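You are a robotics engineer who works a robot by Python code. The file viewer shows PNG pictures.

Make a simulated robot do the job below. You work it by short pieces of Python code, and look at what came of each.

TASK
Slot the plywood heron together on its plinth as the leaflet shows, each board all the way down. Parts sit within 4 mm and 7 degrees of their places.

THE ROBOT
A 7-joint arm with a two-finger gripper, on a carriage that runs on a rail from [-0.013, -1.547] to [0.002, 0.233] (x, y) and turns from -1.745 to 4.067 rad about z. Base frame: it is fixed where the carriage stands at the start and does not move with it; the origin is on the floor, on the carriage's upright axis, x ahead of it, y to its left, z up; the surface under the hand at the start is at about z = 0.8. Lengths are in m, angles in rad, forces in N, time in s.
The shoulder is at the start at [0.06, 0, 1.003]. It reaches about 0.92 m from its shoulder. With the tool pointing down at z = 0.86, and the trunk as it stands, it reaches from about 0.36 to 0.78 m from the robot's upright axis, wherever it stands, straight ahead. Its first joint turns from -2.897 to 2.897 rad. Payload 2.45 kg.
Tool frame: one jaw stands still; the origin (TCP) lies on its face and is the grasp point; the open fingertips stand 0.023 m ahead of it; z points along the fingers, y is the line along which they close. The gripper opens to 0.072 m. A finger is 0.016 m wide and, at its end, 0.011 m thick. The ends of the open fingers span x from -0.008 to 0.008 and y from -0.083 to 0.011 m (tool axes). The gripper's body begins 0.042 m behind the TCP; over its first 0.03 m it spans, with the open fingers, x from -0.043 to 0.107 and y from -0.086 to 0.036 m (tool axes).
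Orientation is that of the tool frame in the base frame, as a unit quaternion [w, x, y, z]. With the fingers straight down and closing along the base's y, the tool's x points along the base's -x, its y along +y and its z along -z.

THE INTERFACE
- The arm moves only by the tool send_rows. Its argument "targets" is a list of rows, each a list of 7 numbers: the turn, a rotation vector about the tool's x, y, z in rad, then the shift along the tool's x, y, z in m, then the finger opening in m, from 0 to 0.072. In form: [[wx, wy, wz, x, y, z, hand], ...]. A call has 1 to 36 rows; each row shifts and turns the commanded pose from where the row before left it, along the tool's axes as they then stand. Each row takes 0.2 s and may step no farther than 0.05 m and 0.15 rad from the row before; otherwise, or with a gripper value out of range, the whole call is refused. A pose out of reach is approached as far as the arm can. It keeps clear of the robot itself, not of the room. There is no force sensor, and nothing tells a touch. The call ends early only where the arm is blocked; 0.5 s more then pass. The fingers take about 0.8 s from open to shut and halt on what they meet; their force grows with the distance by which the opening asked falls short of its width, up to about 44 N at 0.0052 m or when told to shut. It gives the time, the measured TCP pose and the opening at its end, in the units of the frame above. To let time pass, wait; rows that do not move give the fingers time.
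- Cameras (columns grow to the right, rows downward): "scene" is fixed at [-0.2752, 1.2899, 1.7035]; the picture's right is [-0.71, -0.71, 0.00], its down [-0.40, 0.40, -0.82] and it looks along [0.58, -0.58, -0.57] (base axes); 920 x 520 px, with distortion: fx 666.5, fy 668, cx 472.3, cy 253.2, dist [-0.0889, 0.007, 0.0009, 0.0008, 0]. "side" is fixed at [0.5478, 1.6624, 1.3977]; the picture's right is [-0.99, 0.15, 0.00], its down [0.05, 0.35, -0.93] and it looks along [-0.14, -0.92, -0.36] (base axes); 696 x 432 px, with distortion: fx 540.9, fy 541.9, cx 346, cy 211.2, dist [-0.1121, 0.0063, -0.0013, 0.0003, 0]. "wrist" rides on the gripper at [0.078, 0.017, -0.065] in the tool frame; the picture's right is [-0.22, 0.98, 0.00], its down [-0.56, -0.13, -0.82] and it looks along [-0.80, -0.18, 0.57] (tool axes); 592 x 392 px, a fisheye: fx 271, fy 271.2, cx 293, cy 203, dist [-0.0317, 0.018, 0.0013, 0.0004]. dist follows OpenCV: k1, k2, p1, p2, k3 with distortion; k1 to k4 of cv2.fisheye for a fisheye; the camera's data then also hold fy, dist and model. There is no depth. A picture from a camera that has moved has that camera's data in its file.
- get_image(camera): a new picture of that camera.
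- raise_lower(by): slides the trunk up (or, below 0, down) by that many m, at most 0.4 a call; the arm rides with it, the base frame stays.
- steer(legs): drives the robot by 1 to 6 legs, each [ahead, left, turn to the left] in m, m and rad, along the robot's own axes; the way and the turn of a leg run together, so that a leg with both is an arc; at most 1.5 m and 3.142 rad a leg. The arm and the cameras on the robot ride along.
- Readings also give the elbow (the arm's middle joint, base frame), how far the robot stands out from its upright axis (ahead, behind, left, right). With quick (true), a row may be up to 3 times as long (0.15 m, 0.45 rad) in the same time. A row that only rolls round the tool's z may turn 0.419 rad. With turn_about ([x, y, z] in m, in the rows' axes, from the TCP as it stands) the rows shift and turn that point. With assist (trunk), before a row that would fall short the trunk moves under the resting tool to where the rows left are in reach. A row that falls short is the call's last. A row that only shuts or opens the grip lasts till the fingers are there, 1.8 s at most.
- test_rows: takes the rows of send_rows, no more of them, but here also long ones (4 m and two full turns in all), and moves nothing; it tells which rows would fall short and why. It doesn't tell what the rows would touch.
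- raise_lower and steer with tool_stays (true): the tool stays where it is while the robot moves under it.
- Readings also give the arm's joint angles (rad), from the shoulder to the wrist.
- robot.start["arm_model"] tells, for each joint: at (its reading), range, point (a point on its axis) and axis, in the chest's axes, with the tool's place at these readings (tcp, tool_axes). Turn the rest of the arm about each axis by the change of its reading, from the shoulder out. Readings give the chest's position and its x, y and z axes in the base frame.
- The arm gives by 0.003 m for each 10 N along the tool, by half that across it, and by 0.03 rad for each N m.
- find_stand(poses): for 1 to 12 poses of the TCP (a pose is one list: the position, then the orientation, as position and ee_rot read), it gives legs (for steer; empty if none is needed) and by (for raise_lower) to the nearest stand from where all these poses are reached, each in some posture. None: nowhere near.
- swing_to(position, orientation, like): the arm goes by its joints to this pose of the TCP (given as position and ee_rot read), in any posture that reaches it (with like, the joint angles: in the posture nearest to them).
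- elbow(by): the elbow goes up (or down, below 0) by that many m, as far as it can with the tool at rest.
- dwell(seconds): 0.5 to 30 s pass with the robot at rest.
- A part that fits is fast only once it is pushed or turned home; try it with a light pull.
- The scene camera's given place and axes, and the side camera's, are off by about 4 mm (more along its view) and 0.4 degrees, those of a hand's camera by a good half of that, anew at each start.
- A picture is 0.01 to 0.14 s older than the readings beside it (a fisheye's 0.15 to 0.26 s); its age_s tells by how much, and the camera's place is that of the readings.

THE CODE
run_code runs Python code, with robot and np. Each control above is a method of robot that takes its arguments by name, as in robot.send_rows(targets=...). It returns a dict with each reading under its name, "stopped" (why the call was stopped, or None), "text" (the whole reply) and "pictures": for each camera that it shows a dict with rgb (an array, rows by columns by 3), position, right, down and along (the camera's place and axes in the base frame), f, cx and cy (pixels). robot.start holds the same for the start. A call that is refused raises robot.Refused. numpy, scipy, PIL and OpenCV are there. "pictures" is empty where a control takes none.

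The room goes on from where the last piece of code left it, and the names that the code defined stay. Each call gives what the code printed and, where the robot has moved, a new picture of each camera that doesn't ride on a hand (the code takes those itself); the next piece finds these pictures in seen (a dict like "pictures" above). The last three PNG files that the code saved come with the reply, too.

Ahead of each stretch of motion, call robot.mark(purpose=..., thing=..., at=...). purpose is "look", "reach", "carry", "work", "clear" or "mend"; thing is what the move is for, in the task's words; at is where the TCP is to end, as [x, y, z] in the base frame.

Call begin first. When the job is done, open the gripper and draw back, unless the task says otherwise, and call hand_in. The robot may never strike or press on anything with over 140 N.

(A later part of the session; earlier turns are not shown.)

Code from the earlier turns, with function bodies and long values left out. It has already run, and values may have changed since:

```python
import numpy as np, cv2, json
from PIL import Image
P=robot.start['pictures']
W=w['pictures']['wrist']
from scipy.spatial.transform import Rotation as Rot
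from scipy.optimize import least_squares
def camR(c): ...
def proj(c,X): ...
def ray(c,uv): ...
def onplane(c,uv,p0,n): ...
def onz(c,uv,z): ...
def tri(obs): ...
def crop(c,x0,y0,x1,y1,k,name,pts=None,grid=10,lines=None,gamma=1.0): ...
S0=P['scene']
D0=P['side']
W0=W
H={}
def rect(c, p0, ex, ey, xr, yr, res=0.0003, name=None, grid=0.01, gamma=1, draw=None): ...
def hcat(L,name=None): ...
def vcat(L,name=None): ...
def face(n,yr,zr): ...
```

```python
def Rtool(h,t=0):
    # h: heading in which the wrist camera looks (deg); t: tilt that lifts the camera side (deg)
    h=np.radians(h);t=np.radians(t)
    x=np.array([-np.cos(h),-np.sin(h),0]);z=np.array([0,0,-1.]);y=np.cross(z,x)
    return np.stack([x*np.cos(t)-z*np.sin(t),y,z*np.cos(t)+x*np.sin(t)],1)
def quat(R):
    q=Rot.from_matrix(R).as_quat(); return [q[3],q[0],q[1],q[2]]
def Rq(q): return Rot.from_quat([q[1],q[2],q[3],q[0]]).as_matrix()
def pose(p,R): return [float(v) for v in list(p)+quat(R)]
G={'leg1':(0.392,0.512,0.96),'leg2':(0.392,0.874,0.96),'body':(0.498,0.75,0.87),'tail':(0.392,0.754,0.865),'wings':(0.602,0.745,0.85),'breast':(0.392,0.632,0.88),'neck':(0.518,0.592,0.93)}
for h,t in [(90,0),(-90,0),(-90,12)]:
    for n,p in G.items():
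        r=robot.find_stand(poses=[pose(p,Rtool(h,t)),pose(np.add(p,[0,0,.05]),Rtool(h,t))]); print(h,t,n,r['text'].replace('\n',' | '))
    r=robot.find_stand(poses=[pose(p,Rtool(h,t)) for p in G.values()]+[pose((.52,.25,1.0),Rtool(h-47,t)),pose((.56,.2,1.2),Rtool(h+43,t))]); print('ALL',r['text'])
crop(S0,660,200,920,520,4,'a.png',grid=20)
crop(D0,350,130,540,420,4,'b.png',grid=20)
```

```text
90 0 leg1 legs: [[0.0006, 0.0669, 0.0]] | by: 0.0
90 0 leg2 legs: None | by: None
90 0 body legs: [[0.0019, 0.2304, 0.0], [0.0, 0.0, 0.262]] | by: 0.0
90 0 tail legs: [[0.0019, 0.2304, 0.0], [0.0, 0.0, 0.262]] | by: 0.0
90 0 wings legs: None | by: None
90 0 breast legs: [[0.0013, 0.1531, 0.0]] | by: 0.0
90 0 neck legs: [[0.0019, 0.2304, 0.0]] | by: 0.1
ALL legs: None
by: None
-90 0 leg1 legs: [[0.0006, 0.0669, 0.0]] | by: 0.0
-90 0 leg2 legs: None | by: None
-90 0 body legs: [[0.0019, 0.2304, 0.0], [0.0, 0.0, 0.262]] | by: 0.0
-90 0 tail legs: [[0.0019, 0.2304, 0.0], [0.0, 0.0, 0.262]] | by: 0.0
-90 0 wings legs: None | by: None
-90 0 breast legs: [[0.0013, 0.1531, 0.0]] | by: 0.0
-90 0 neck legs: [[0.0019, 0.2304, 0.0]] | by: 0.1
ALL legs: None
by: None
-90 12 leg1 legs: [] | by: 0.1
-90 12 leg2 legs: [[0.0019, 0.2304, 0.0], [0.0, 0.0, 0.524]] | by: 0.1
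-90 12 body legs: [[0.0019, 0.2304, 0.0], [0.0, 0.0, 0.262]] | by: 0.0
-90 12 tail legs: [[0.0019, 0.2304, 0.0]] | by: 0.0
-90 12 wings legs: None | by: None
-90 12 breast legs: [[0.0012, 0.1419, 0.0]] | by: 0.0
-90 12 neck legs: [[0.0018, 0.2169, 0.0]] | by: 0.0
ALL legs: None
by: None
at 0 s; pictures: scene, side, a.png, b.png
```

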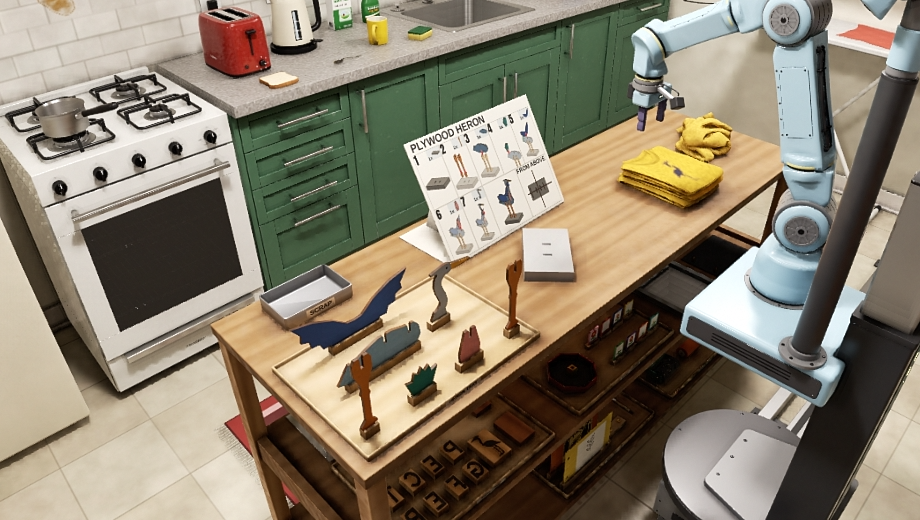

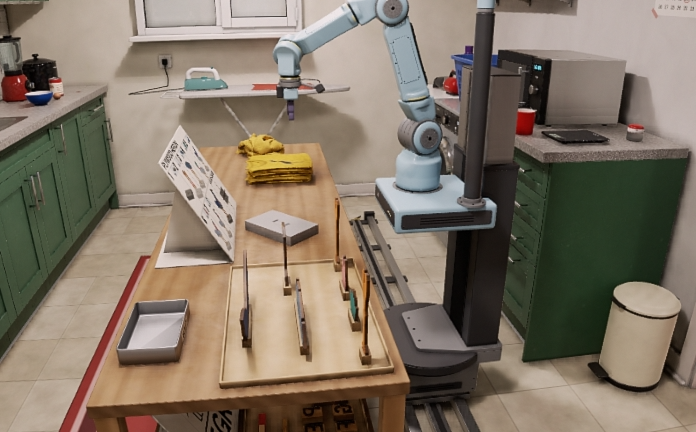

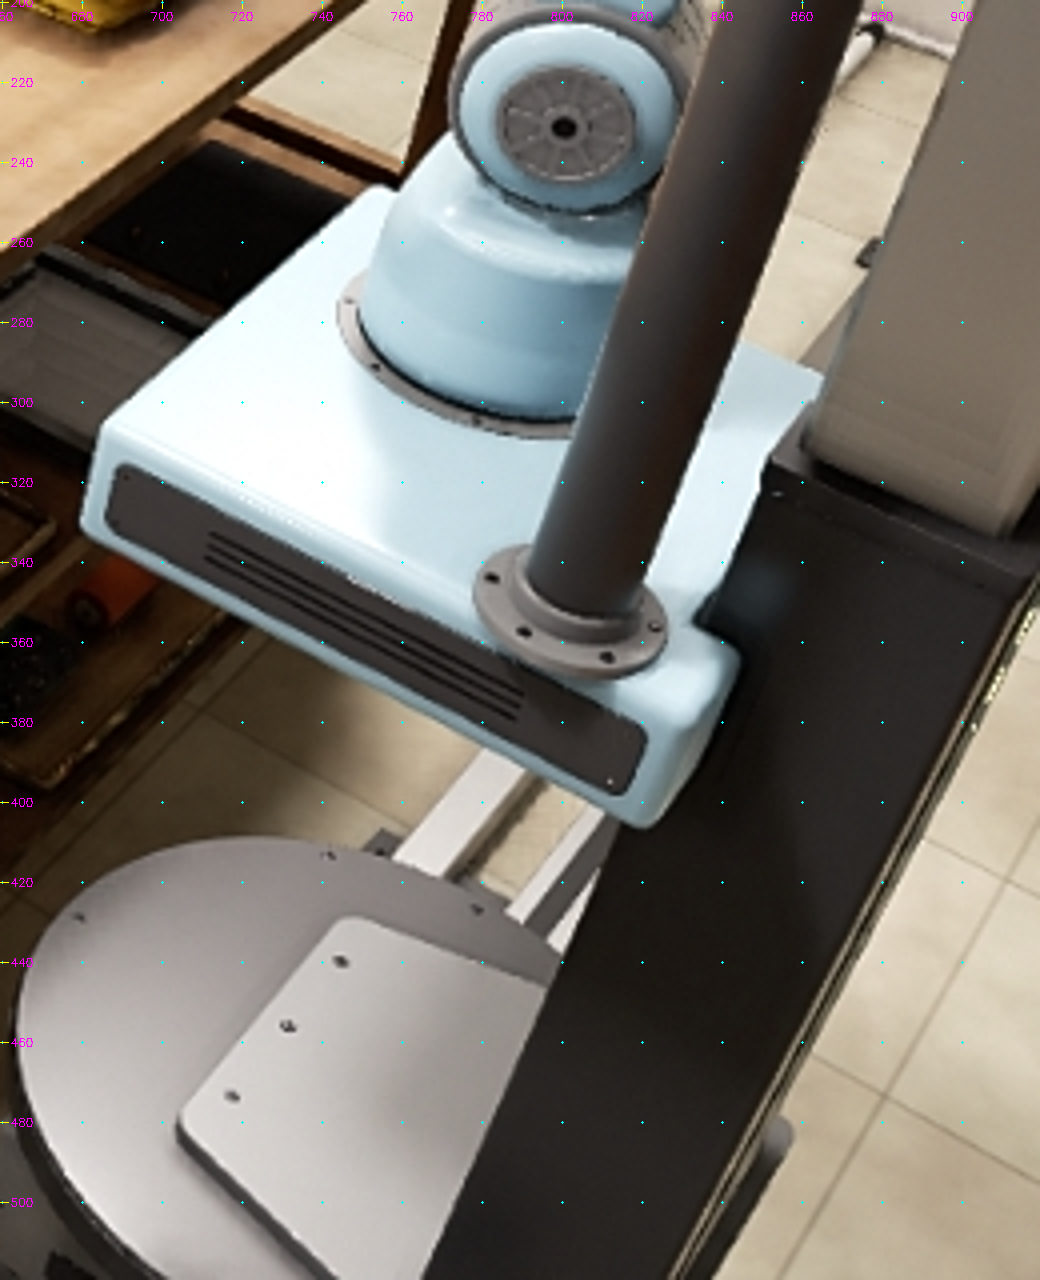

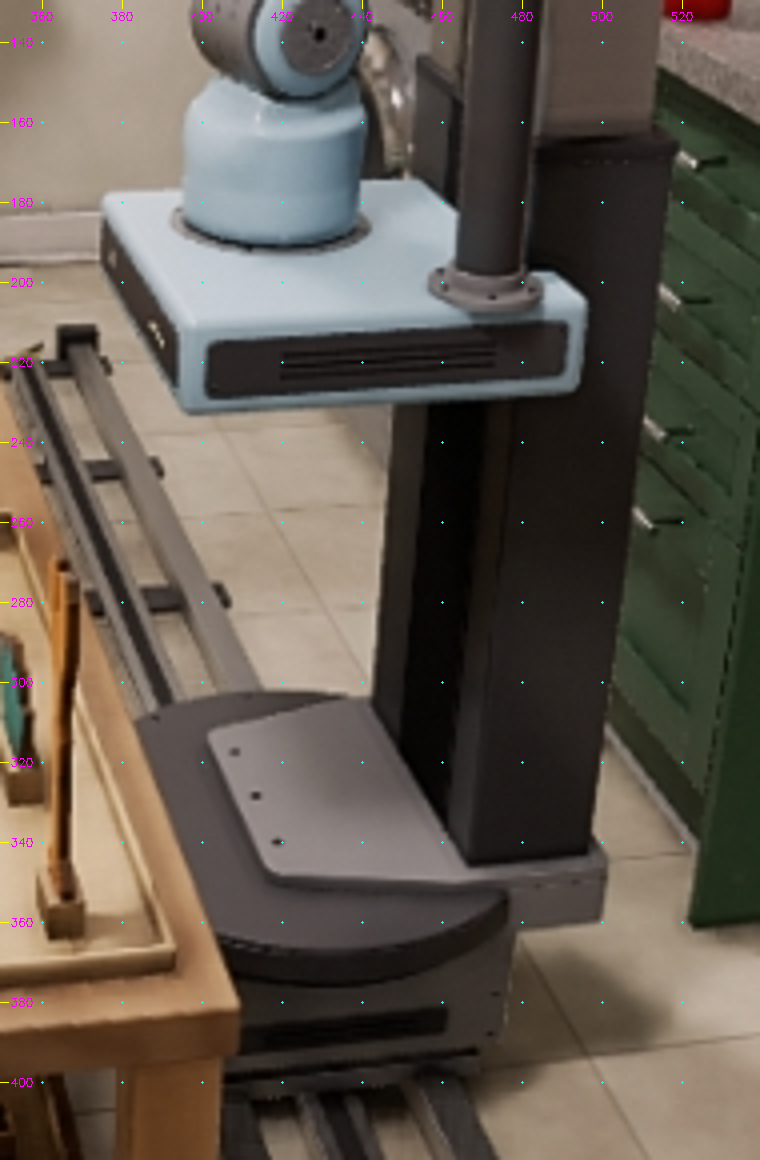

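```python
print('platform front-left',tri([(S0,(684,307)),(D0,(395,211))]))
print('platform front-right',tri([(S0,(753,245)),(D0,(375,179))]))
print('platform back-left',tri([(S0,(833,382)),(D0,(496,205))]))
print('table edge',onz(S0,[(700,250),(580,325),(380,478)],0.797))
print('leaflet',tri([(S0,(404,144)),(D0,(160,161))]),tri([(S0,(526,94.5)),(D0,(180,124))]),tri([(S0,(564,201)),(D0,(236,203))]),tri([(S0,(452,263)),(D0,(233,262))]))
AM=robot.start['arm_model']
def fk(q):
    R=np.eye(3);t=np.zeros(3);pts=[]
    for i in range(7):
        a=np.array(AM['axis'][i]);a=a/np.linalg.norm(a);p=np.array(AM['point'][i])
        pts.append(R@p+t)
        Ri=Rot.from_rotvec(a*(q[i]-AM['at'][i])).as_matrix()
        t=R@(p-Ri@p)+t;R=R@Ri
    return R@np.array(AM['tcp'])+t,R@np.array(AM['tool_axes']).T,pts
RNG=np.array(AM['range'])
def ik(p,R,chest,yaw,q0):
    C=Rot.from_euler('z',yaw).as_matrix();pc=C.T@(np.array(p)-chest);Rc=C.T@R
    def f(q):
        a,B,_=fk(q);return np.r_[(a-pc)*10,Rot.from_matrix(B@Rc.T).as_rotvec(),0.002*(q-q0)]
    s=least_squares(f,np.clip(q0,RNG[:,0]+1e-3,RNG[:,1]-1e-3),bounds=(RNG[:,0],RNG[:,1]));return s.x,np.linalg.norm(s.fun[:6])
for yaw in (0.5,0.8):
  for cz in (1.003,1.08):
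    sh=np.array([0.002+.06*np.cos(yaw),.233+.06*np.sin(yaw),cz])
    for t in (0,12,20,25):
        print(yaw,cz,t,{n:round(float(np.linalg.norm(np.array(p)-Rtool(-90,t)[:,2]*.1816-sh)),3) for n,p in G.items()})
for t in (15,20,25,30):
    print(t,robot.find_stand(poses=[pose(np.add(G[n],[0,0,d]),Rtool(-90,t)) for n in ('wings','leg2') for d in (0,.04)])['text'])
```

```text
platform front-left (array([0.17957317, 0.20178197, 0.81793352]), [[-0.2, -2.5], [1.0, 1.5]])
platform front-right (array([ 0.17755195, -0.12105208,  0.81922812]), [[-0.1, -0.6], [0.2, 0.4]])
platform back-left (array([-0.14084352,  0.2000936 ,  0.81912867]), [[-0.2, -2.7], [1.0, 1.3]])
table edge [[ 0.27120754 -0.03900332  0.797     ]
 [ 0.30991864  0.38949949  0.797     ]
 [ 0.30625102  0.92080837  0.797     ]]
leaflet (array([0.79188883, 0.43989032, 1.06580176]), [[-0.3, -1.6], [0.8, 1.4]]) (array([0.80503857, 0.01331185, 1.06194666]), [[-0.3, -1.8], [0.7, 1.4]]) (array([0.65535637, 0.01051788, 0.8002793 ]), [[-0.2, -1.6], [0.7, 1.2]]) (array([0.64894048, 0.43320487, 0.80337327]), [[0.1, 0.8], [-0.4, -0.7]])
0.5 1.003 0 {'leg1': 0.442, 'leg2': 0.713, 'body': 0.661, 'tail': 0.598, 'wings': 0.731, 'breast': 0.504, 'neck': 0.579}
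0.5 1.003 12 {'leg1': 0.421, 'leg2': 0.68, 'body': 0.634, 'tail': 0.567, 'wings': 0.706, 'breast': 0.477, 'neck': 0.558}
0.5 1.003 20 {'leg1': 0.407, 'leg2': 0.658, 'body': 0.616, 'tail': 0.548, 'wings': 0.691, 'breast': 0.459, 'neck': 0.544}
0.5 1.003 25 {'leg1': 0.398, 'leg2': 0.644, 'body': 0.606, 'tail': 0.536, 'wings': 0.682, 'breast': 0.449, 'neck': 0.536}
0.5 1.08 0 {'leg1': 0.425, 'leg2': 0.702, 'body': 0.66, 'tail': 0.598, 'wings': 0.732, 'breast': 0.501, 'neck': 0.57}
0.5 1.08 12 {'leg1': 0.403, 'leg2': 0.669, 'body': 0.633, 'tail': 0.567, 'wings': 0.708, 'breast': 0.474, 'neck': 0.549}
0.5 1.08 20 {'leg1': 0.39, 'leg2': 0.647, 'body': 0.616, 'tail': 0.548, 'wings': 0.693, 'breast': 0.458, 'neck': 0.536}
0.5 1.08 25 {'leg1': 0.382, 'leg2': 0.634, 'body': 0.607, 'tail': 0.538, 'wings': 0.685, 'breast': 0.449, 'neck': 0.528}
0.8 1.003 0 {'leg1': 0.443, 'leg2': 0.706, 'body': 0.658, 'tail': 0.593, 'wings': 0.73, 'breast': 0.501, 'neck': 0.58}
0.8 1.003 12 {'leg1': 0.423, 'leg2': 0.673, 'body': 0.631, 'tail': 0.563, 'wings': 0.706, 'breast': 0.475, 'neck': 0.56}
0.8 1.003 20 {'leg1': 0.41, 'leg2': 0.652, 'body': 0.614, 'tail': 0.543, 'wings': 0.691, 'breast': 0.458, 'neck': 0.547}
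0.8 1.003 25 {'leg1': 0.402, 'leg2': 0.639, 'body': 0.604, 'tail': 0.532, 'wings': 0.682, 'breast': 0.448, 'neck': 0.539}
0.8 1.08 0 {'leg1': 0.425, 'leg2': 0.695, 'body': 0.657, 'tail': 0.592, 'wings': 0.731, 'breast': 0.498, 'neck': 0.571}
0.8 1.08 12 {'leg1': 0.405, 'leg2': 0.662, 'body': 0.631, 'tail': 0.563, 'wings': 0.707, 'breast': 0.472, 'neck': 0.55}
0.8 1.08 20 {'leg1': 0.392, 'leg2': 0.641, 'body': 0.614, 'tail': 0.544, 'wings': 0.693, 'breast': 0.457, 'neck': 0.538}
0.8 1.08 25 {'leg1': 0.385, 'leg2': 0.628, 'body': 0.605, 'tail': 0.534, 'wings': 0.685, 'breast': 0.448, 'neck': 0.531}
15 legs: None
by: None
20 legs: [[0.0019, 0.2304, 0.0], [0.0, 0.0, 0.524]]
by: 0.1
25 legs: [[0.0019, 0.2304, 0.0], [0.0, 0.0, 0.524]]
by: 0.1
30 legs: [[0.0019, 0.2304, 0.0], [0.0, 0.0, 0.262]]
by: 0.1
at 0 s; pictures: scene, side
```

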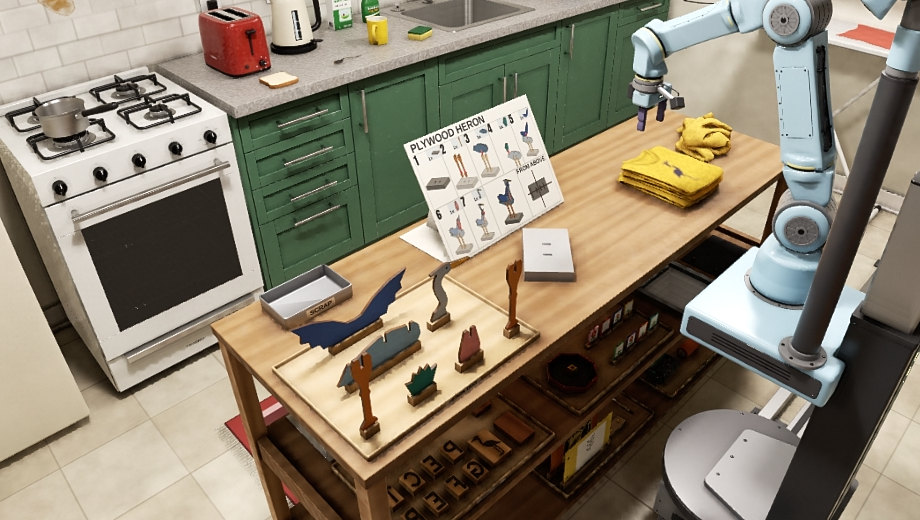

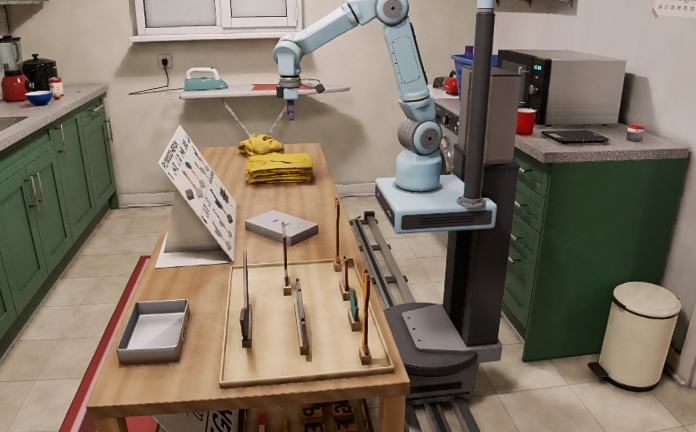

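```python
PICS={}
PICS['w0']=dict(W0,tp=np.array(robot.start['position']),tR=Rq(robot.start['ee_rot']))
last=robot.start
def upd(r):
    global last
    last=r
    if r['stopped']: print('STOPPED',r['stopped'])
    return r
def ht(R):
    y=R[:,1]; h=np.degrees(np.arctan2(y[1],y[0]))-90; h=(h+180)%360-180
    return round(h,2),round(np.degrees(np.arcsin(R[2,0])),2),round(np.degrees(np.arcsin(R[2,1])),2)
def state():
    print('t',last['time'],'p',last['position'],'h/t/roll',ht(Rq(last['ee_rot'])),'gap',last['finger_gap'],'q',last['joint angles'])
def snap(name,fixed=False):
    import time
    w=robot.get_image(camera='wrist')['pictures']['wrist']
    PICS[name]=dict(w,tp=np.array(last['position']),tR=Rq(last['ee_rot']),q=last['joint angles'])
    if fixed:
        PICS[name+'_S']=robot.get_image(camera='scene')['pictures']['scene']
        PICS[name+'_D']=robot.get_image(camera='side')['pictures']['side']
    return PICS[name]
def show(name,fn='w.png',k=2):
    im=PICS[name]['rgb']; Image.fromarray(im).resize((im.shape[1]*k,im.shape[0]*k),Image.LANCZOS).save(fn)
robot.mark(purpose='reach',thing='first leg',at=[0.392,0.512,0.96])
r=upd(robot.steer(legs=[[0.0019,0.2304,0.0]])); print(r['text'])
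snap('w1');show('w1','a.png')
r=upd(robot.steer(legs=[[0,0,0.55]])); print(r['text'])
snap('w2');show('w2','b.png')
```

```text
time: 1.9
position: [0.4719, 0.2198, 1.085]
ee_rot: [0.0, 0.001, 1.0, 0.001]
finger_gap: 0.072
joint angles: [-0.269, 0.19, -0.337, 1.911, -0.269, 1.236, -0.44]
elbow: [0.1739, 0.2454, 1.3955]
trunk travel left (down, up): [-0.486, 0.104]
robot x, y, heading: [0.006, 0.2277, -0.004]
stands out: [0.53, 0.228, 0.241, 1.987]
chest position: [0.0013, 0.2293, 1.003]
chest axes: [[1.0, -0.0015, 0.0001], [0.0015, 1.0, -0.0002], [-0.0001, 0.0002, 1.0]]
time: 3.7
position: [0.4036, 0.472, 1.085]
ee_rot: [0.0, -0.278, 0.961, -0.001]
finger_gap: 0.072
joint angles: [-0.269, 0.19, -0.337, 1.911, -0.271, 1.237, -0.438]
elbow: [0.1383, 0.3383, 1.3958]
trunk travel left (down, up): [-0.486, 0.104]
robot x, y, heading: [0.0022, 0.2264, 0.566]
stands out: [0.53, 1.174, 0.246, 1.738]
chest position: [0.0013, 0.2291, 1.003]
chest axes: [[0.8464, 0.5326, 0.0001], [-0.5326, 0.8464, -0.0002], [-0.0002, 0.0001, 1.0]]
at 4 s; pictures: scene, side, a.png, b.png
```

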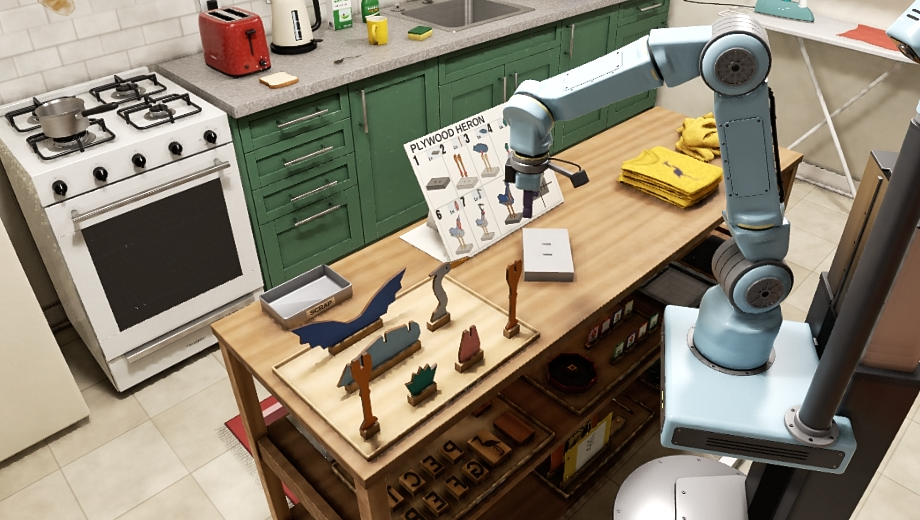

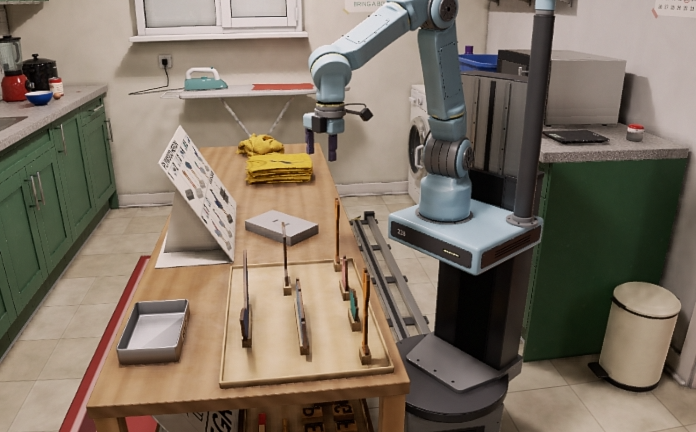

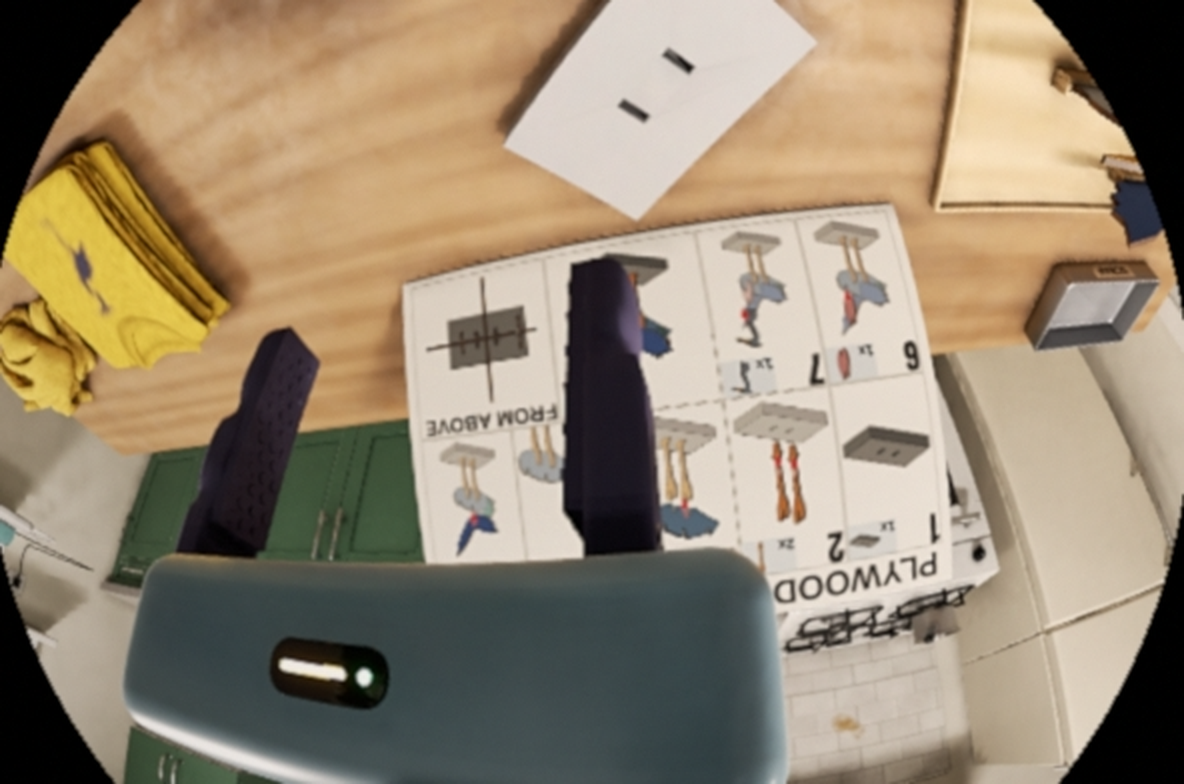

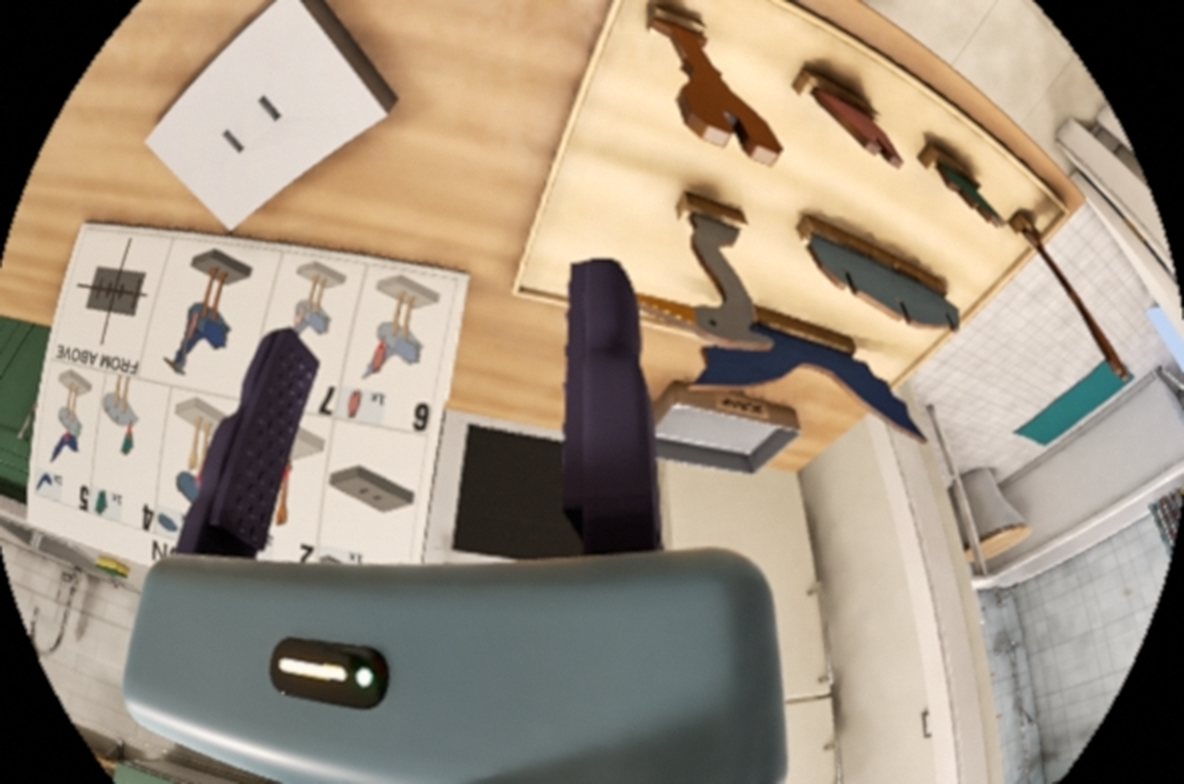

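```python
from scipy.spatial.transform import Slerp
# nominal hand-eye from the pictures so far
def est_he():
    Rs=[];ts=[]
    for k,c in PICS.items():
        if 'tp' in c: Rs.append(c['tR'].T@camR(c)); ts.append(c['tR'].T@(c['position']-c['tp']))
    return Rot.from_matrix(np.array(Rs)).mean().as_matrix(),np.mean(ts,0)
HER,HEt=est_he(); print(HER.T.round(4),HEt.round(5))
def toolpose(c):
    R=camR(c)@HER.T; return c['position']-R@HEt,R
CMD={'p':None,'R':None,'g':0.072}
CMD['p'],CMD['R']=toolpose(PICS['w2'])
def plan(wps,v=0.035,w=0.13,blend=0.03,ease=True):
    P_=[CMD['p']]+[np.array(a[0],float) for a in wps]; R_=[CMD['R']]+[a[1] for a in wps]; G_=[CMD['g']]
    for a in wps: G_.append(a[2] if len(a)>2 and a[2] is not None else G_[-1])
    L=[0]
    for i in range(len(wps)):
        L.append(L[-1]+max(np.linalg.norm(P_[i+1]-P_[i])/v,Rot.from_matrix(R_[i].T@R_[i+1]).magnitude()/w,1e-3))
    L=np.array(L);T=L[-1];P_=np.array(P_);sl=Slerp(L,Rot.from_matrix(np.array(R_)))
    acc=min(2.0,np.sqrt(T)) if ease else 0
    n=max(1,int(np.ceil(T+acc-1e-6)))
    tt=np.linspace(0,n,n*50+1); vel=np.minimum(1,np.minimum(tt,n-tt)/acc+1e-6) if ease else np.ones_like(tt)
    s=np.r_[0,np.cumsum((vel[1:]+vel[:-1])/2)]; s=s/s[-1]*T; s=s[50::50]
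    lin=lambda u:np.array([np.interp(u,L,P_[:,k]) for k in range(3)])
    out=[]
    for u in s:
        hw=min(blend/v,u,T-u)
        p=np.mean([lin(x) for x in np.linspace(u-hw,u+hw,11)],0)
        out.append((p,sl(min(u,T)).as_matrix(),float(np.interp(u,L,G_))))
    return out
def torows(ps):
    p,R=CMD['p'],CMD['R'];rows=[]
    for q,Q,g in ps:
        rows.append([float(x) for x in np.r_[Rot.from_matrix(R.T@Q).as_rotvec(),R.T@(q-p),min(max(g,0),0.072)]]);p,R=q,Q
    return rows
def run(ps,test=False):
    rows=torows(ps)
    if test:
        print(len(rows),robot.test_rows(targets=rows[:36])['text']);return
    for i in range(0,len(rows),36):
        r=upd(robot.send_rows(targets=rows[i:i+36]))
        if r['stopped']:
            print(r['text']); CMD['p']=np.array(r['position']);CMD['R']=Rq(r['ee_rot']);CMD['g']=rows[min(i+35,len(rows)-1)][6];return r
    CMD['p'],CMD['R'],CMD['g']=ps[-1]
    e=np.array(r['position'])-CMD['p']
    print('rows',len(rows),'err mm',(e*1000).round(1),'rot mrad',(Rot.from_matrix(Rq(r['ee_rot'])@CMD['R'].T).as_rotvec()*1000).round(1)); state()
    return r
def go(wps,test=False,**k): return run(plan(wps,**k),test)
go([((0.398,0.50,1.055),Rtool(-35,8),0.05),((0.400,0.515,1.02),Rtool(-90,15),0.026)],test=True)
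go([((0.398,0.50,1.055),Rtool(-35,8),0.05)])
snap('w3');show('w3','a.png')
```

```text
[[-0.2175  0.9761  0.0013]
 [-0.5598 -0.1237 -0.8194]
 [-0.7996 -0.179   0.5733]] [ 0.07785  0.01756 -0.06527]
19 every row is in reach
rows 12 err mm [1.9 1.6 0.5] rot mrad [-3.5 -4.1 -2.2]
t 6.6 p [0.3999, 0.5016, 1.0555] h/t/roll (np.float64(-35.12), np.float64(7.69), np.float64(-0.03)) gap 0.0501 q [-0.375, 0.284, -0.471, 1.908, -0.059, 1.248, 0.593]
at 7 s; pictures: scene, side, a.png
```

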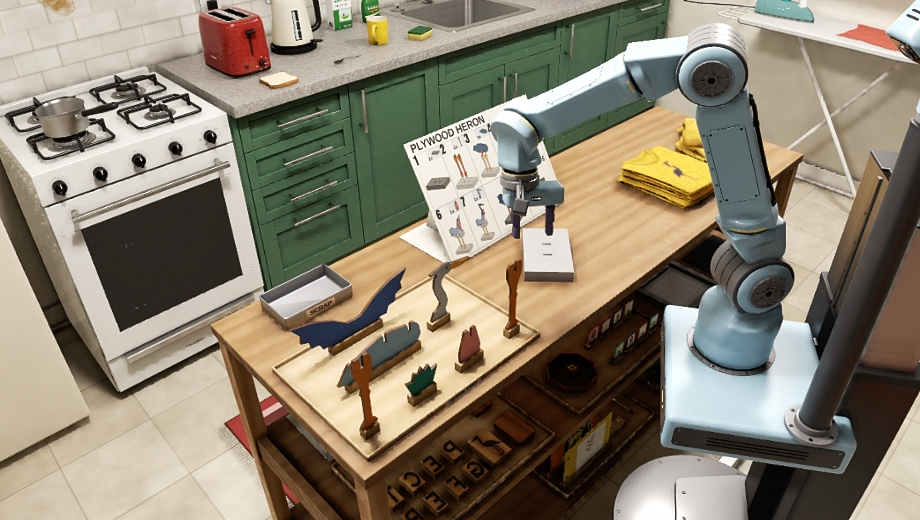

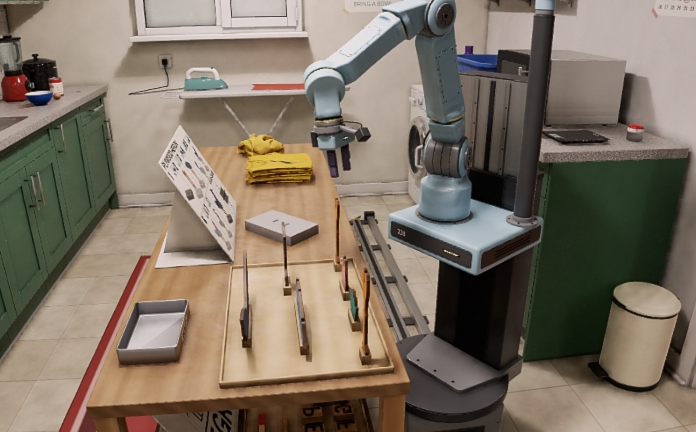

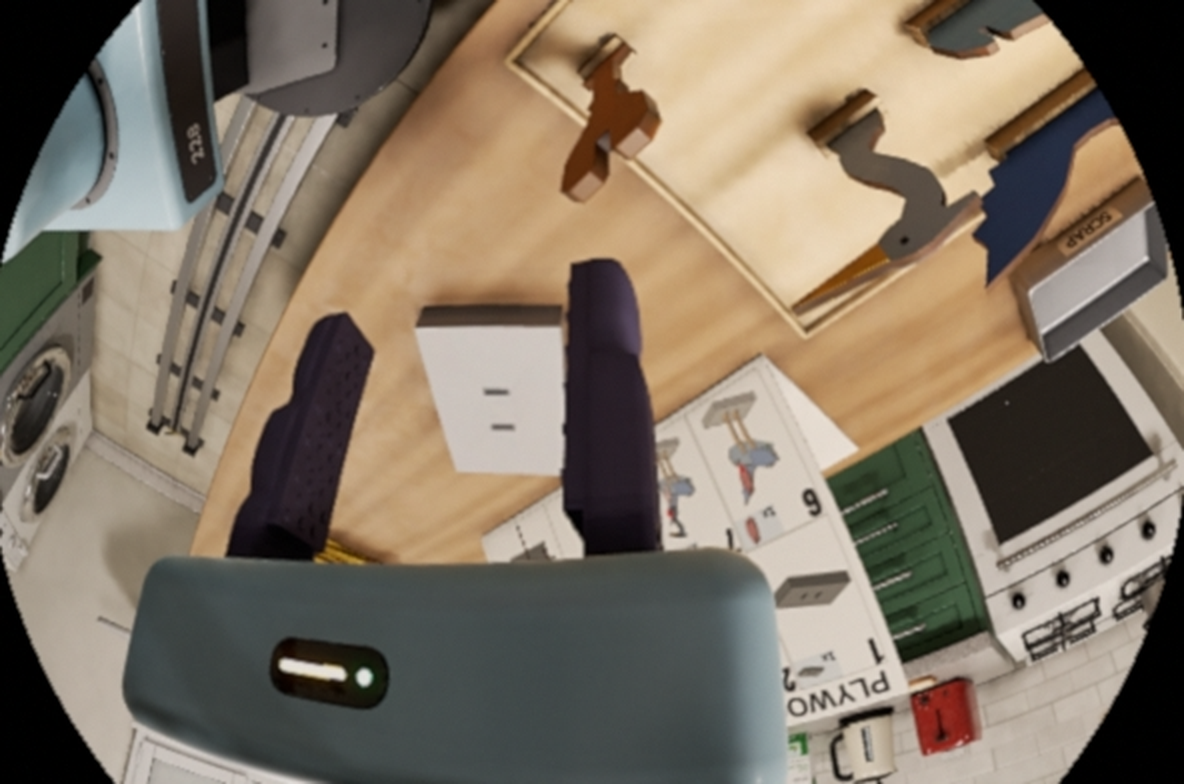

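```python
LOG=[]
def alt(rows,p,R,mode):
    for r in rows:
        Q=Rot.from_rotvec(r[:3]).as_matrix();Hh=Rot.from_rotvec(np.array(r[:3])/2).as_matrix()
        p=p+R@({0:np.eye(3),1:Hh,2:Q}[mode])@np.array(r[3:6]);R=R@Q
    return p
sv=dict(CMD); CMD['p'],CMD['R']=toolpose(PICS['w2']);CMD['g']=.072
rows=torows(plan([((0.398,0.50,1.055),Rtool(-35,8),0.05)]))
for m in range(3): print(m,alt(rows,CMD['p'],CMD['R'],m).round(4))
CMD.update(sv)
print(toolpose(PICS['w3'])[0])
ps=plan([((0.400,0.515,1.02),Rtool(-90,15),0.026)]);rows=torows(ps)
for m in range(3): print(m,alt(rows,CMD['p'],CMD['R'],m).round(4))
run(ps)
snap('w4',True);show('w4','a.png')
```

```text
0 [0.398 0.5   1.055]
1 [0.3994 0.5003 1.055 ]
2 [0.4007 0.5004 1.0551]
[0.39967284 0.50024744 1.05530199]
0 [0.4   0.515 1.02 ]
1 [0.4007 0.5151 1.0201]
2 [0.4014 0.5151 1.0202]
rows 10 err mm [2.9 2.  1. ] rot mrad [ 0.6 -1.4 -0.2]
t 9.0 p [0.4029, 0.517, 1.021] h/t/roll (np.float64(-90.01), np.float64(15.03), np.float64(0.08)) gap 0.0256 q [-0.485, 0.307, -0.616, 2.049, 0.335, 0.939, 1.381]
at 9 s; pictures: scene, side, a.png
```

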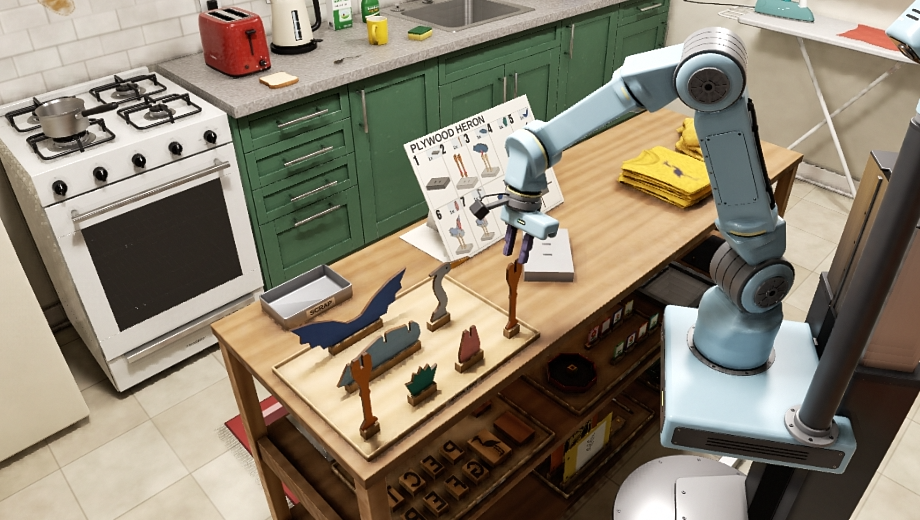

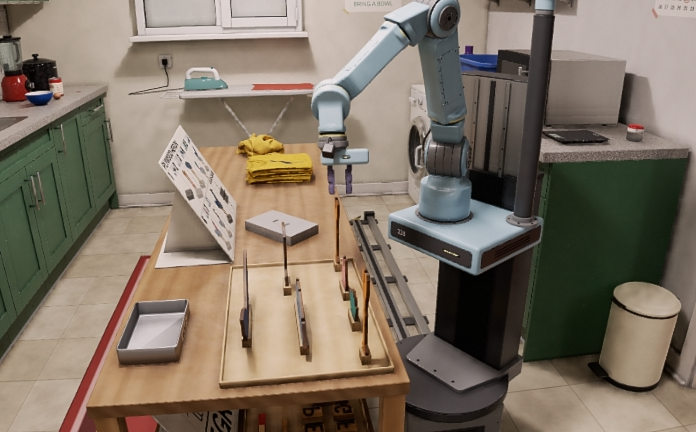

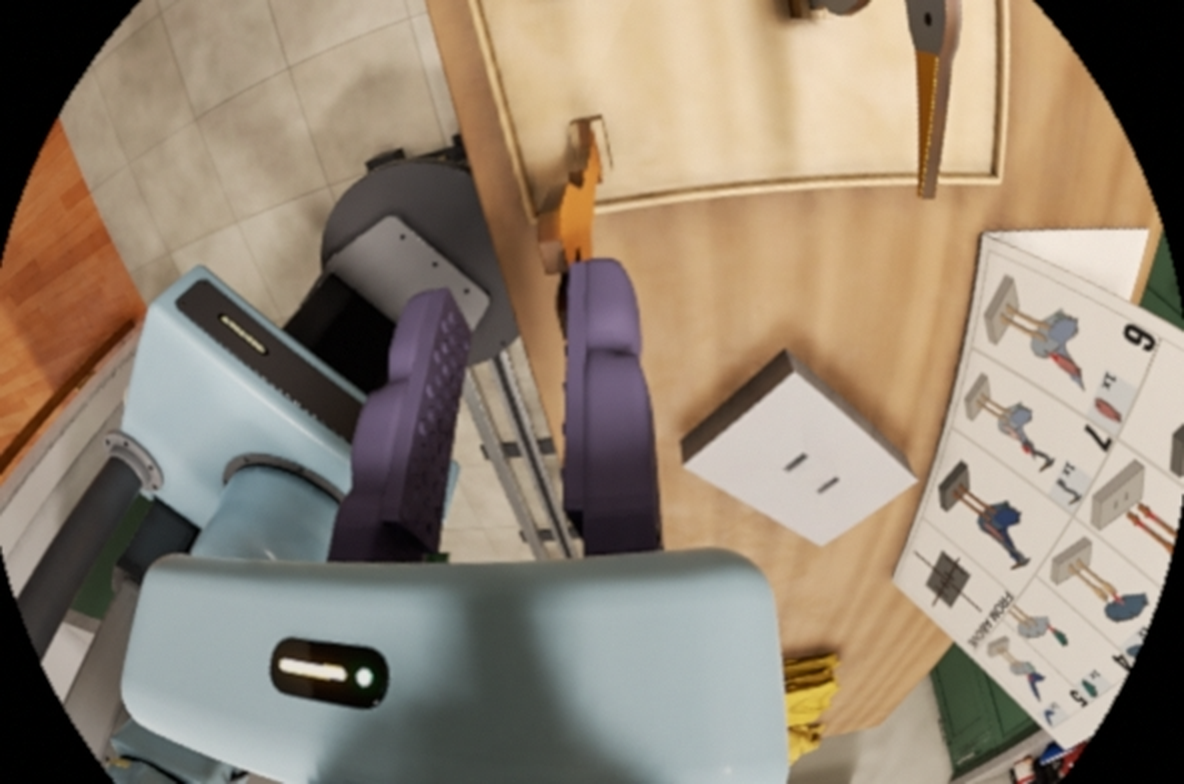

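```python
for k,c in PICS.items():
    if 'tp' in c:
        p,R=toolpose(c); print(k,((p-c['tp'])*1000).round(2),(Rot.from_matrix(R@c['tR'].T).as_rotvec()*1000).round(1),(c['tR'].T@(c['position']-c['tp'])*1000).round(2))
print(last['text'])
for i in range(3):
    r=robot.get_image(camera='wrist'); print(r.keys(), r['pictures']['wrist']['position'],r['pictures']['wrist']['along'])
C=np.array(last['chest axes']).T; a,B,_=fk(last['joint angles']); print(C@a+last['chest position'])
hcat([crop(PICS['w2'],315,0,400,90,8,None),crop(PICS['w3'],270,10,340,105,8,None)],'a.png')
crop(PICS['w4'],255,50,320,170,9,'b.png')
```

```text
w0 [-0.43  0.12  0.02] [-0.5 -0.2 -0.2] [ 78.3   17.73 -65.26]
w1 [ 0.86  0.27 -0.04] [-1.4 -0.5  0.6] [ 77.04  17.88 -65.16]
w2 [-0.15 -0.56  0.03] [ 1.2  1.6 -0.4] [ 78.23  17.08 -65.39]
w3 [-0.23 -1.35 -0.2 ] [ 1.5 -1.8  1.9] [ 77.32  16.02 -65.15]
w4 [ 0.02 -2.2  -1.89] [-1.7 -1.9  0.3] [ 75.36  17.4  -63.92]
time: 9.0
position: [0.4029, 0.517, 1.021]
ee_rot: [-0.092, 0.701, 0.701, 0.093]
finger_gap: 0.0256
joint angles: [-0.485, 0.307, -0.616, 2.049, 0.335, 0.939, 1.381]
elbow: [0.1466, 0.3803, 1.3781]
joints allow a turn about the tool's z of: [3.316, -5.76]
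trunk travel left (down, up): [-0.486, 0.104]
robot x, y, heading: [0.0022, 0.2265, 0.566]
stands out: [0.564, 1.174, 0.246, 1.738]
chest position: [0.0015, 0.229, 1.003]
chest axes: [[0.8464, 0.5325, -0.0001], [-0.5325, 0.8464, 0.0001], [0.0001, 0.0, 1.0]]
dict_keys(['stopped', 'text', 'taken', 'pictures']) [0.4202 0.5732 1.1023] [-0.1764 -0.6248 -0.7605]
dict_keys(['stopped', 'text', 'taken', 'pictures']) [0.4202 0.5732 1.1023] [-0.1764 -0.6248 -0.7605]
dict_keys(['stopped', 'text', 'taken', 'pictures']) [0.4202 0.5732 1.1023] [-0.1764 -0.6248 -0.7605]
[0.40207938 0.51609805 1.01982774]
at 9 s; pictures: a.png, b.png
```

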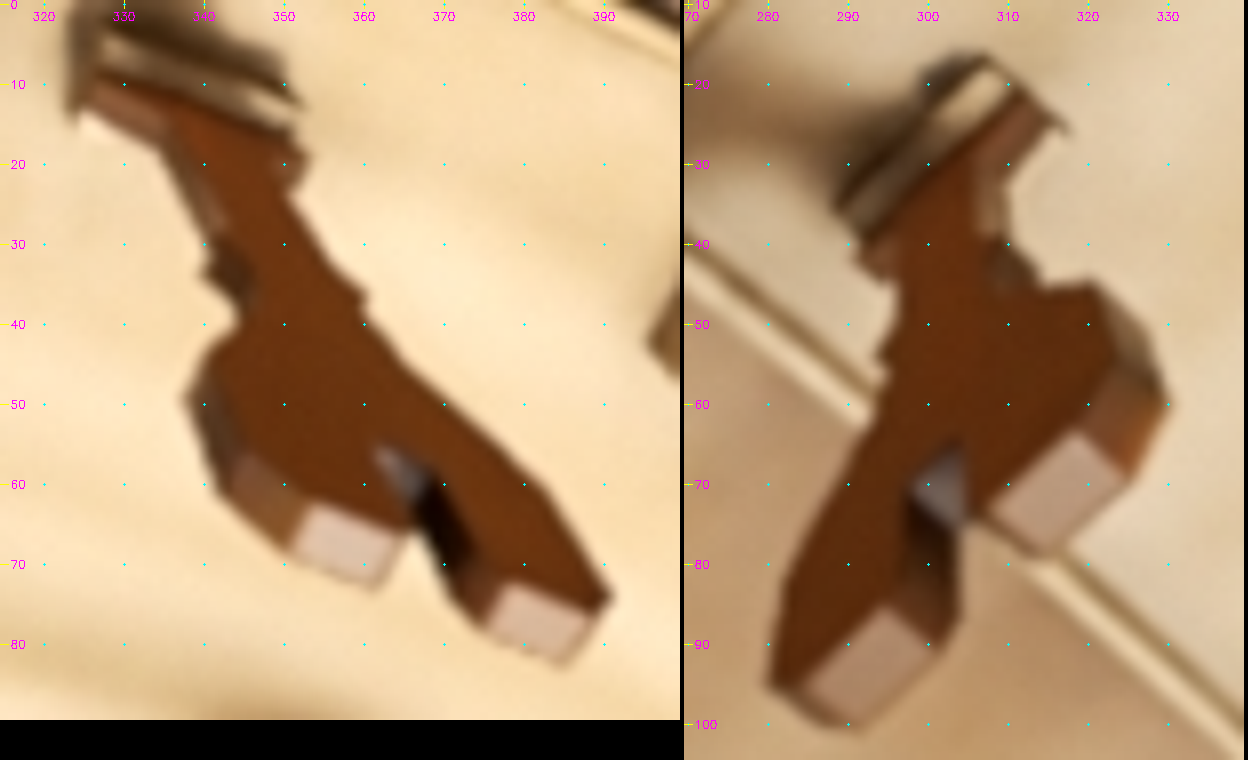

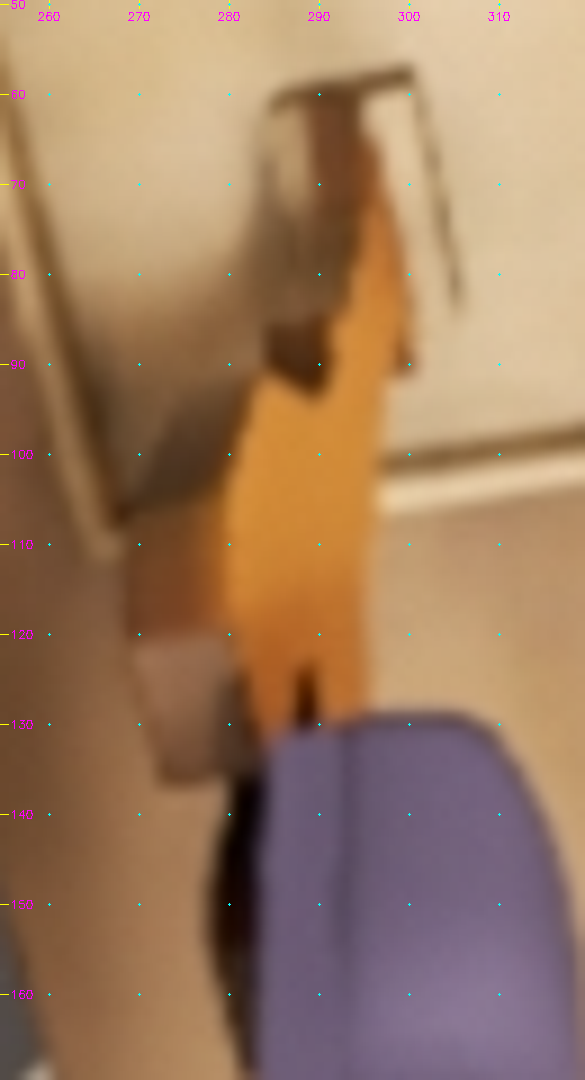

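```python
print(robot.test_rows(targets=[[0,0,1.5,0.9,0,0,0.026]]))
print(robot.test_rows(targets=[[0,0,0,0.9,0,0,0.026]]))
print(robot.test_rows(targets=[[0,0,1.5,0,0,0,0.026],[0,0,0,0.9,0,0,0.026]]))
print(robot.test_rows(targets=[[0,0,0.75,0,0,0,0.026],[0,0,0,0.9,0,0,0.026],[0,0,0.75,0,0,0,0.026]]))
```

```text
{'stopped': None, 'text': 'would fall short: row 1 (row 1: the arm is stretched; short by 0.518 m and 0.873 rad; no clear posture reaches the last pose from here; with assist the robot looks for a place from which the rows are in reach)', 'would fall short': 'row 1 (row 1: the arm is stretched; short by 0.518 m and 0.873 rad; no clear posture reaches the last pose from here; with assist the robot looks for a place from which the rows are in reach)', 'pictures': {}}
{'stopped': None, 'text': 'would fall short: row 1 (row 1: the arm is stretched; short by 0.518 m and 0.0 rad; no clear posture reaches the last pose from here; with assist the robot looks for a place from which the rows are in reach)', 'would fall short': 'row 1 (row 1: the arm is stretched; short by 0.518 m and 0.0 rad; no clear posture reaches the last pose from here; with assist the robot looks for a place from which the rows are in reach)', 'pictures': {}}
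{'stopped': None, 'text': 'would fall short: row 2 (row 2: the arm is stretched; short by 0.579 m and 0.0 rad; no clear posture reaches the last pose from here; with assist the robot looks for a place from which the rows are in reach)', 'would fall short': 'row 2 (row 2: the arm is stretched; short by 0.579 m and 0.0 rad; no clear posture reaches the last pose from here; with assist the robot looks for a place from which the rows are in reach)', 'pictures': {}}
{'stopped': None, 'text': 'would fall short: row 2, 3 (row 2: the arm is stretched; short by 0.604 m and 0.0 rad; no clear posture reaches the last pose from here; with assist the robot looks for a place from which the rows are in reach)', 'would fall short': 'row 2, 3 (row 2: the arm is stretched; short by 0.604 m and 0.0 rad; no clear posture reaches the last pose from here; with assist the robot looks for a place from which the rows are in reach)', 'pictures': {}}
at 9 s; pictures: scene, side
```

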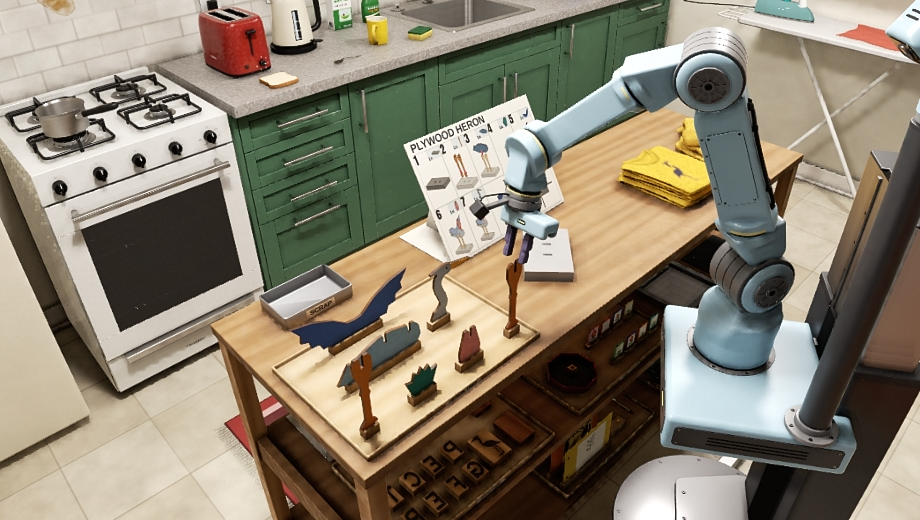

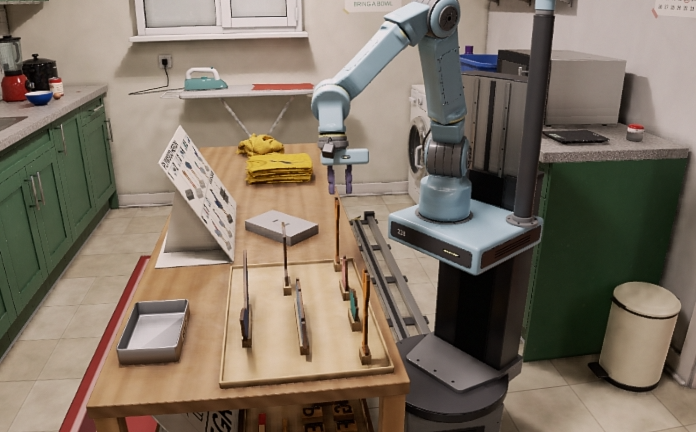

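```python
import time
c2=lambda x0,y0,k,X,Y,off=0:(x0+(X-off+.5)/k-.5,y0+(Y+.5)/k-.5)
a=[(313,503),(407,530),(377,591),(285,548),(507,582),(595,619),(566,667),(478,631)]
b=[(800,688),(887,607),(938,652),(855,733),(988,507),(1076,432),(1128,480),(1040,554)]
d={4:(160,788),5:(130,645),6:(228,636),7:(258,780)}
for i in range(8):
    obs=[(PICS['w2'],c2(315,0,8,*a[i])),(PICS['w3'],c2(270,10,8,*b[i],684))]
    X,e=tri(obs); s=(X.round(4),e)
    if i in d:
        X,e=tri(obs+[(PICS['w4'],c2(255,50,9,*d[i]))]); s+=(X.round(4),e)
    print(i,s)
cw=dict(PICS['w4'],position=HEt,right=HER[:,0],down=HER[:,1],along=HER[:,2])
L=[np.array([[.008,0,z] for z in np.linspace(-.04,.023,9)]),np.array([[-.008,0,z] for z in np.linspace(-.04,.023,9)]),np.array([[.008,0,.023],[.008,.011,.023],[-.008,.011,.023],[-.008,0,.023],[.008,0,.023]])]
L+=[l*[1,-1,1]+[0,-.0256,0] for l in L]
crop(PICS['w4'],160,115,345,290,6,'a.png',lines=[proj(cw,l) for l in L],gamma=.7)
```

```text
0 (array([0.3856, 0.5032, 0.9962]), [[-2.5, 4.5], [-4.0, -4.8]])
1 (array([0.3854, 0.5114, 0.9956]), [[-2.9, 5.1], [-4.7, -5.6]])
2 (array([0.3904, 0.5115, 0.9965]), [[-2.3, 4.3], [-3.9, -4.8]])
3 (array([0.3904, 0.5031, 0.9961]), [[-2.5, 4.7], [-4.1, -5.0]])
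4 (array([0.3855, 0.5211, 0.9957]), [[-2.6, 4.4], [-4.3, -5.2]], array([0.3892, 0.5215, 0.9892]), [[-7.0, 4.3], [1.2, -5.1], [-7.8, 1.0]])
5 (array([0.3851, 0.529 , 0.9968]), [[-2.8, 4.7], [-4.8, -5.8]], array([0.3893, 0.5298, 0.9894]), [[-7.8, 4.5], [1.4, -5.6], [-9.0, 1.3]])
6 (array([0.3898, 0.529 , 0.9973]), [[-2.6, 4.5], [-4.4, -5.5]], array([0.3943, 0.5297, 0.99  ]), [[-7.5, 4.4], [1.6, -5.0], [-9.5, 0.9]])
7 (array([0.3903, 0.5211, 0.9961]), [[-2.4, 4.2], [-3.9, -4.9]], array([0.3942, 0.5214, 0.9897]), [[-6.8, 4.2], [1.4, -4.5], [-8.3, 0.7]])
at 9 s; pictures: a.png
```

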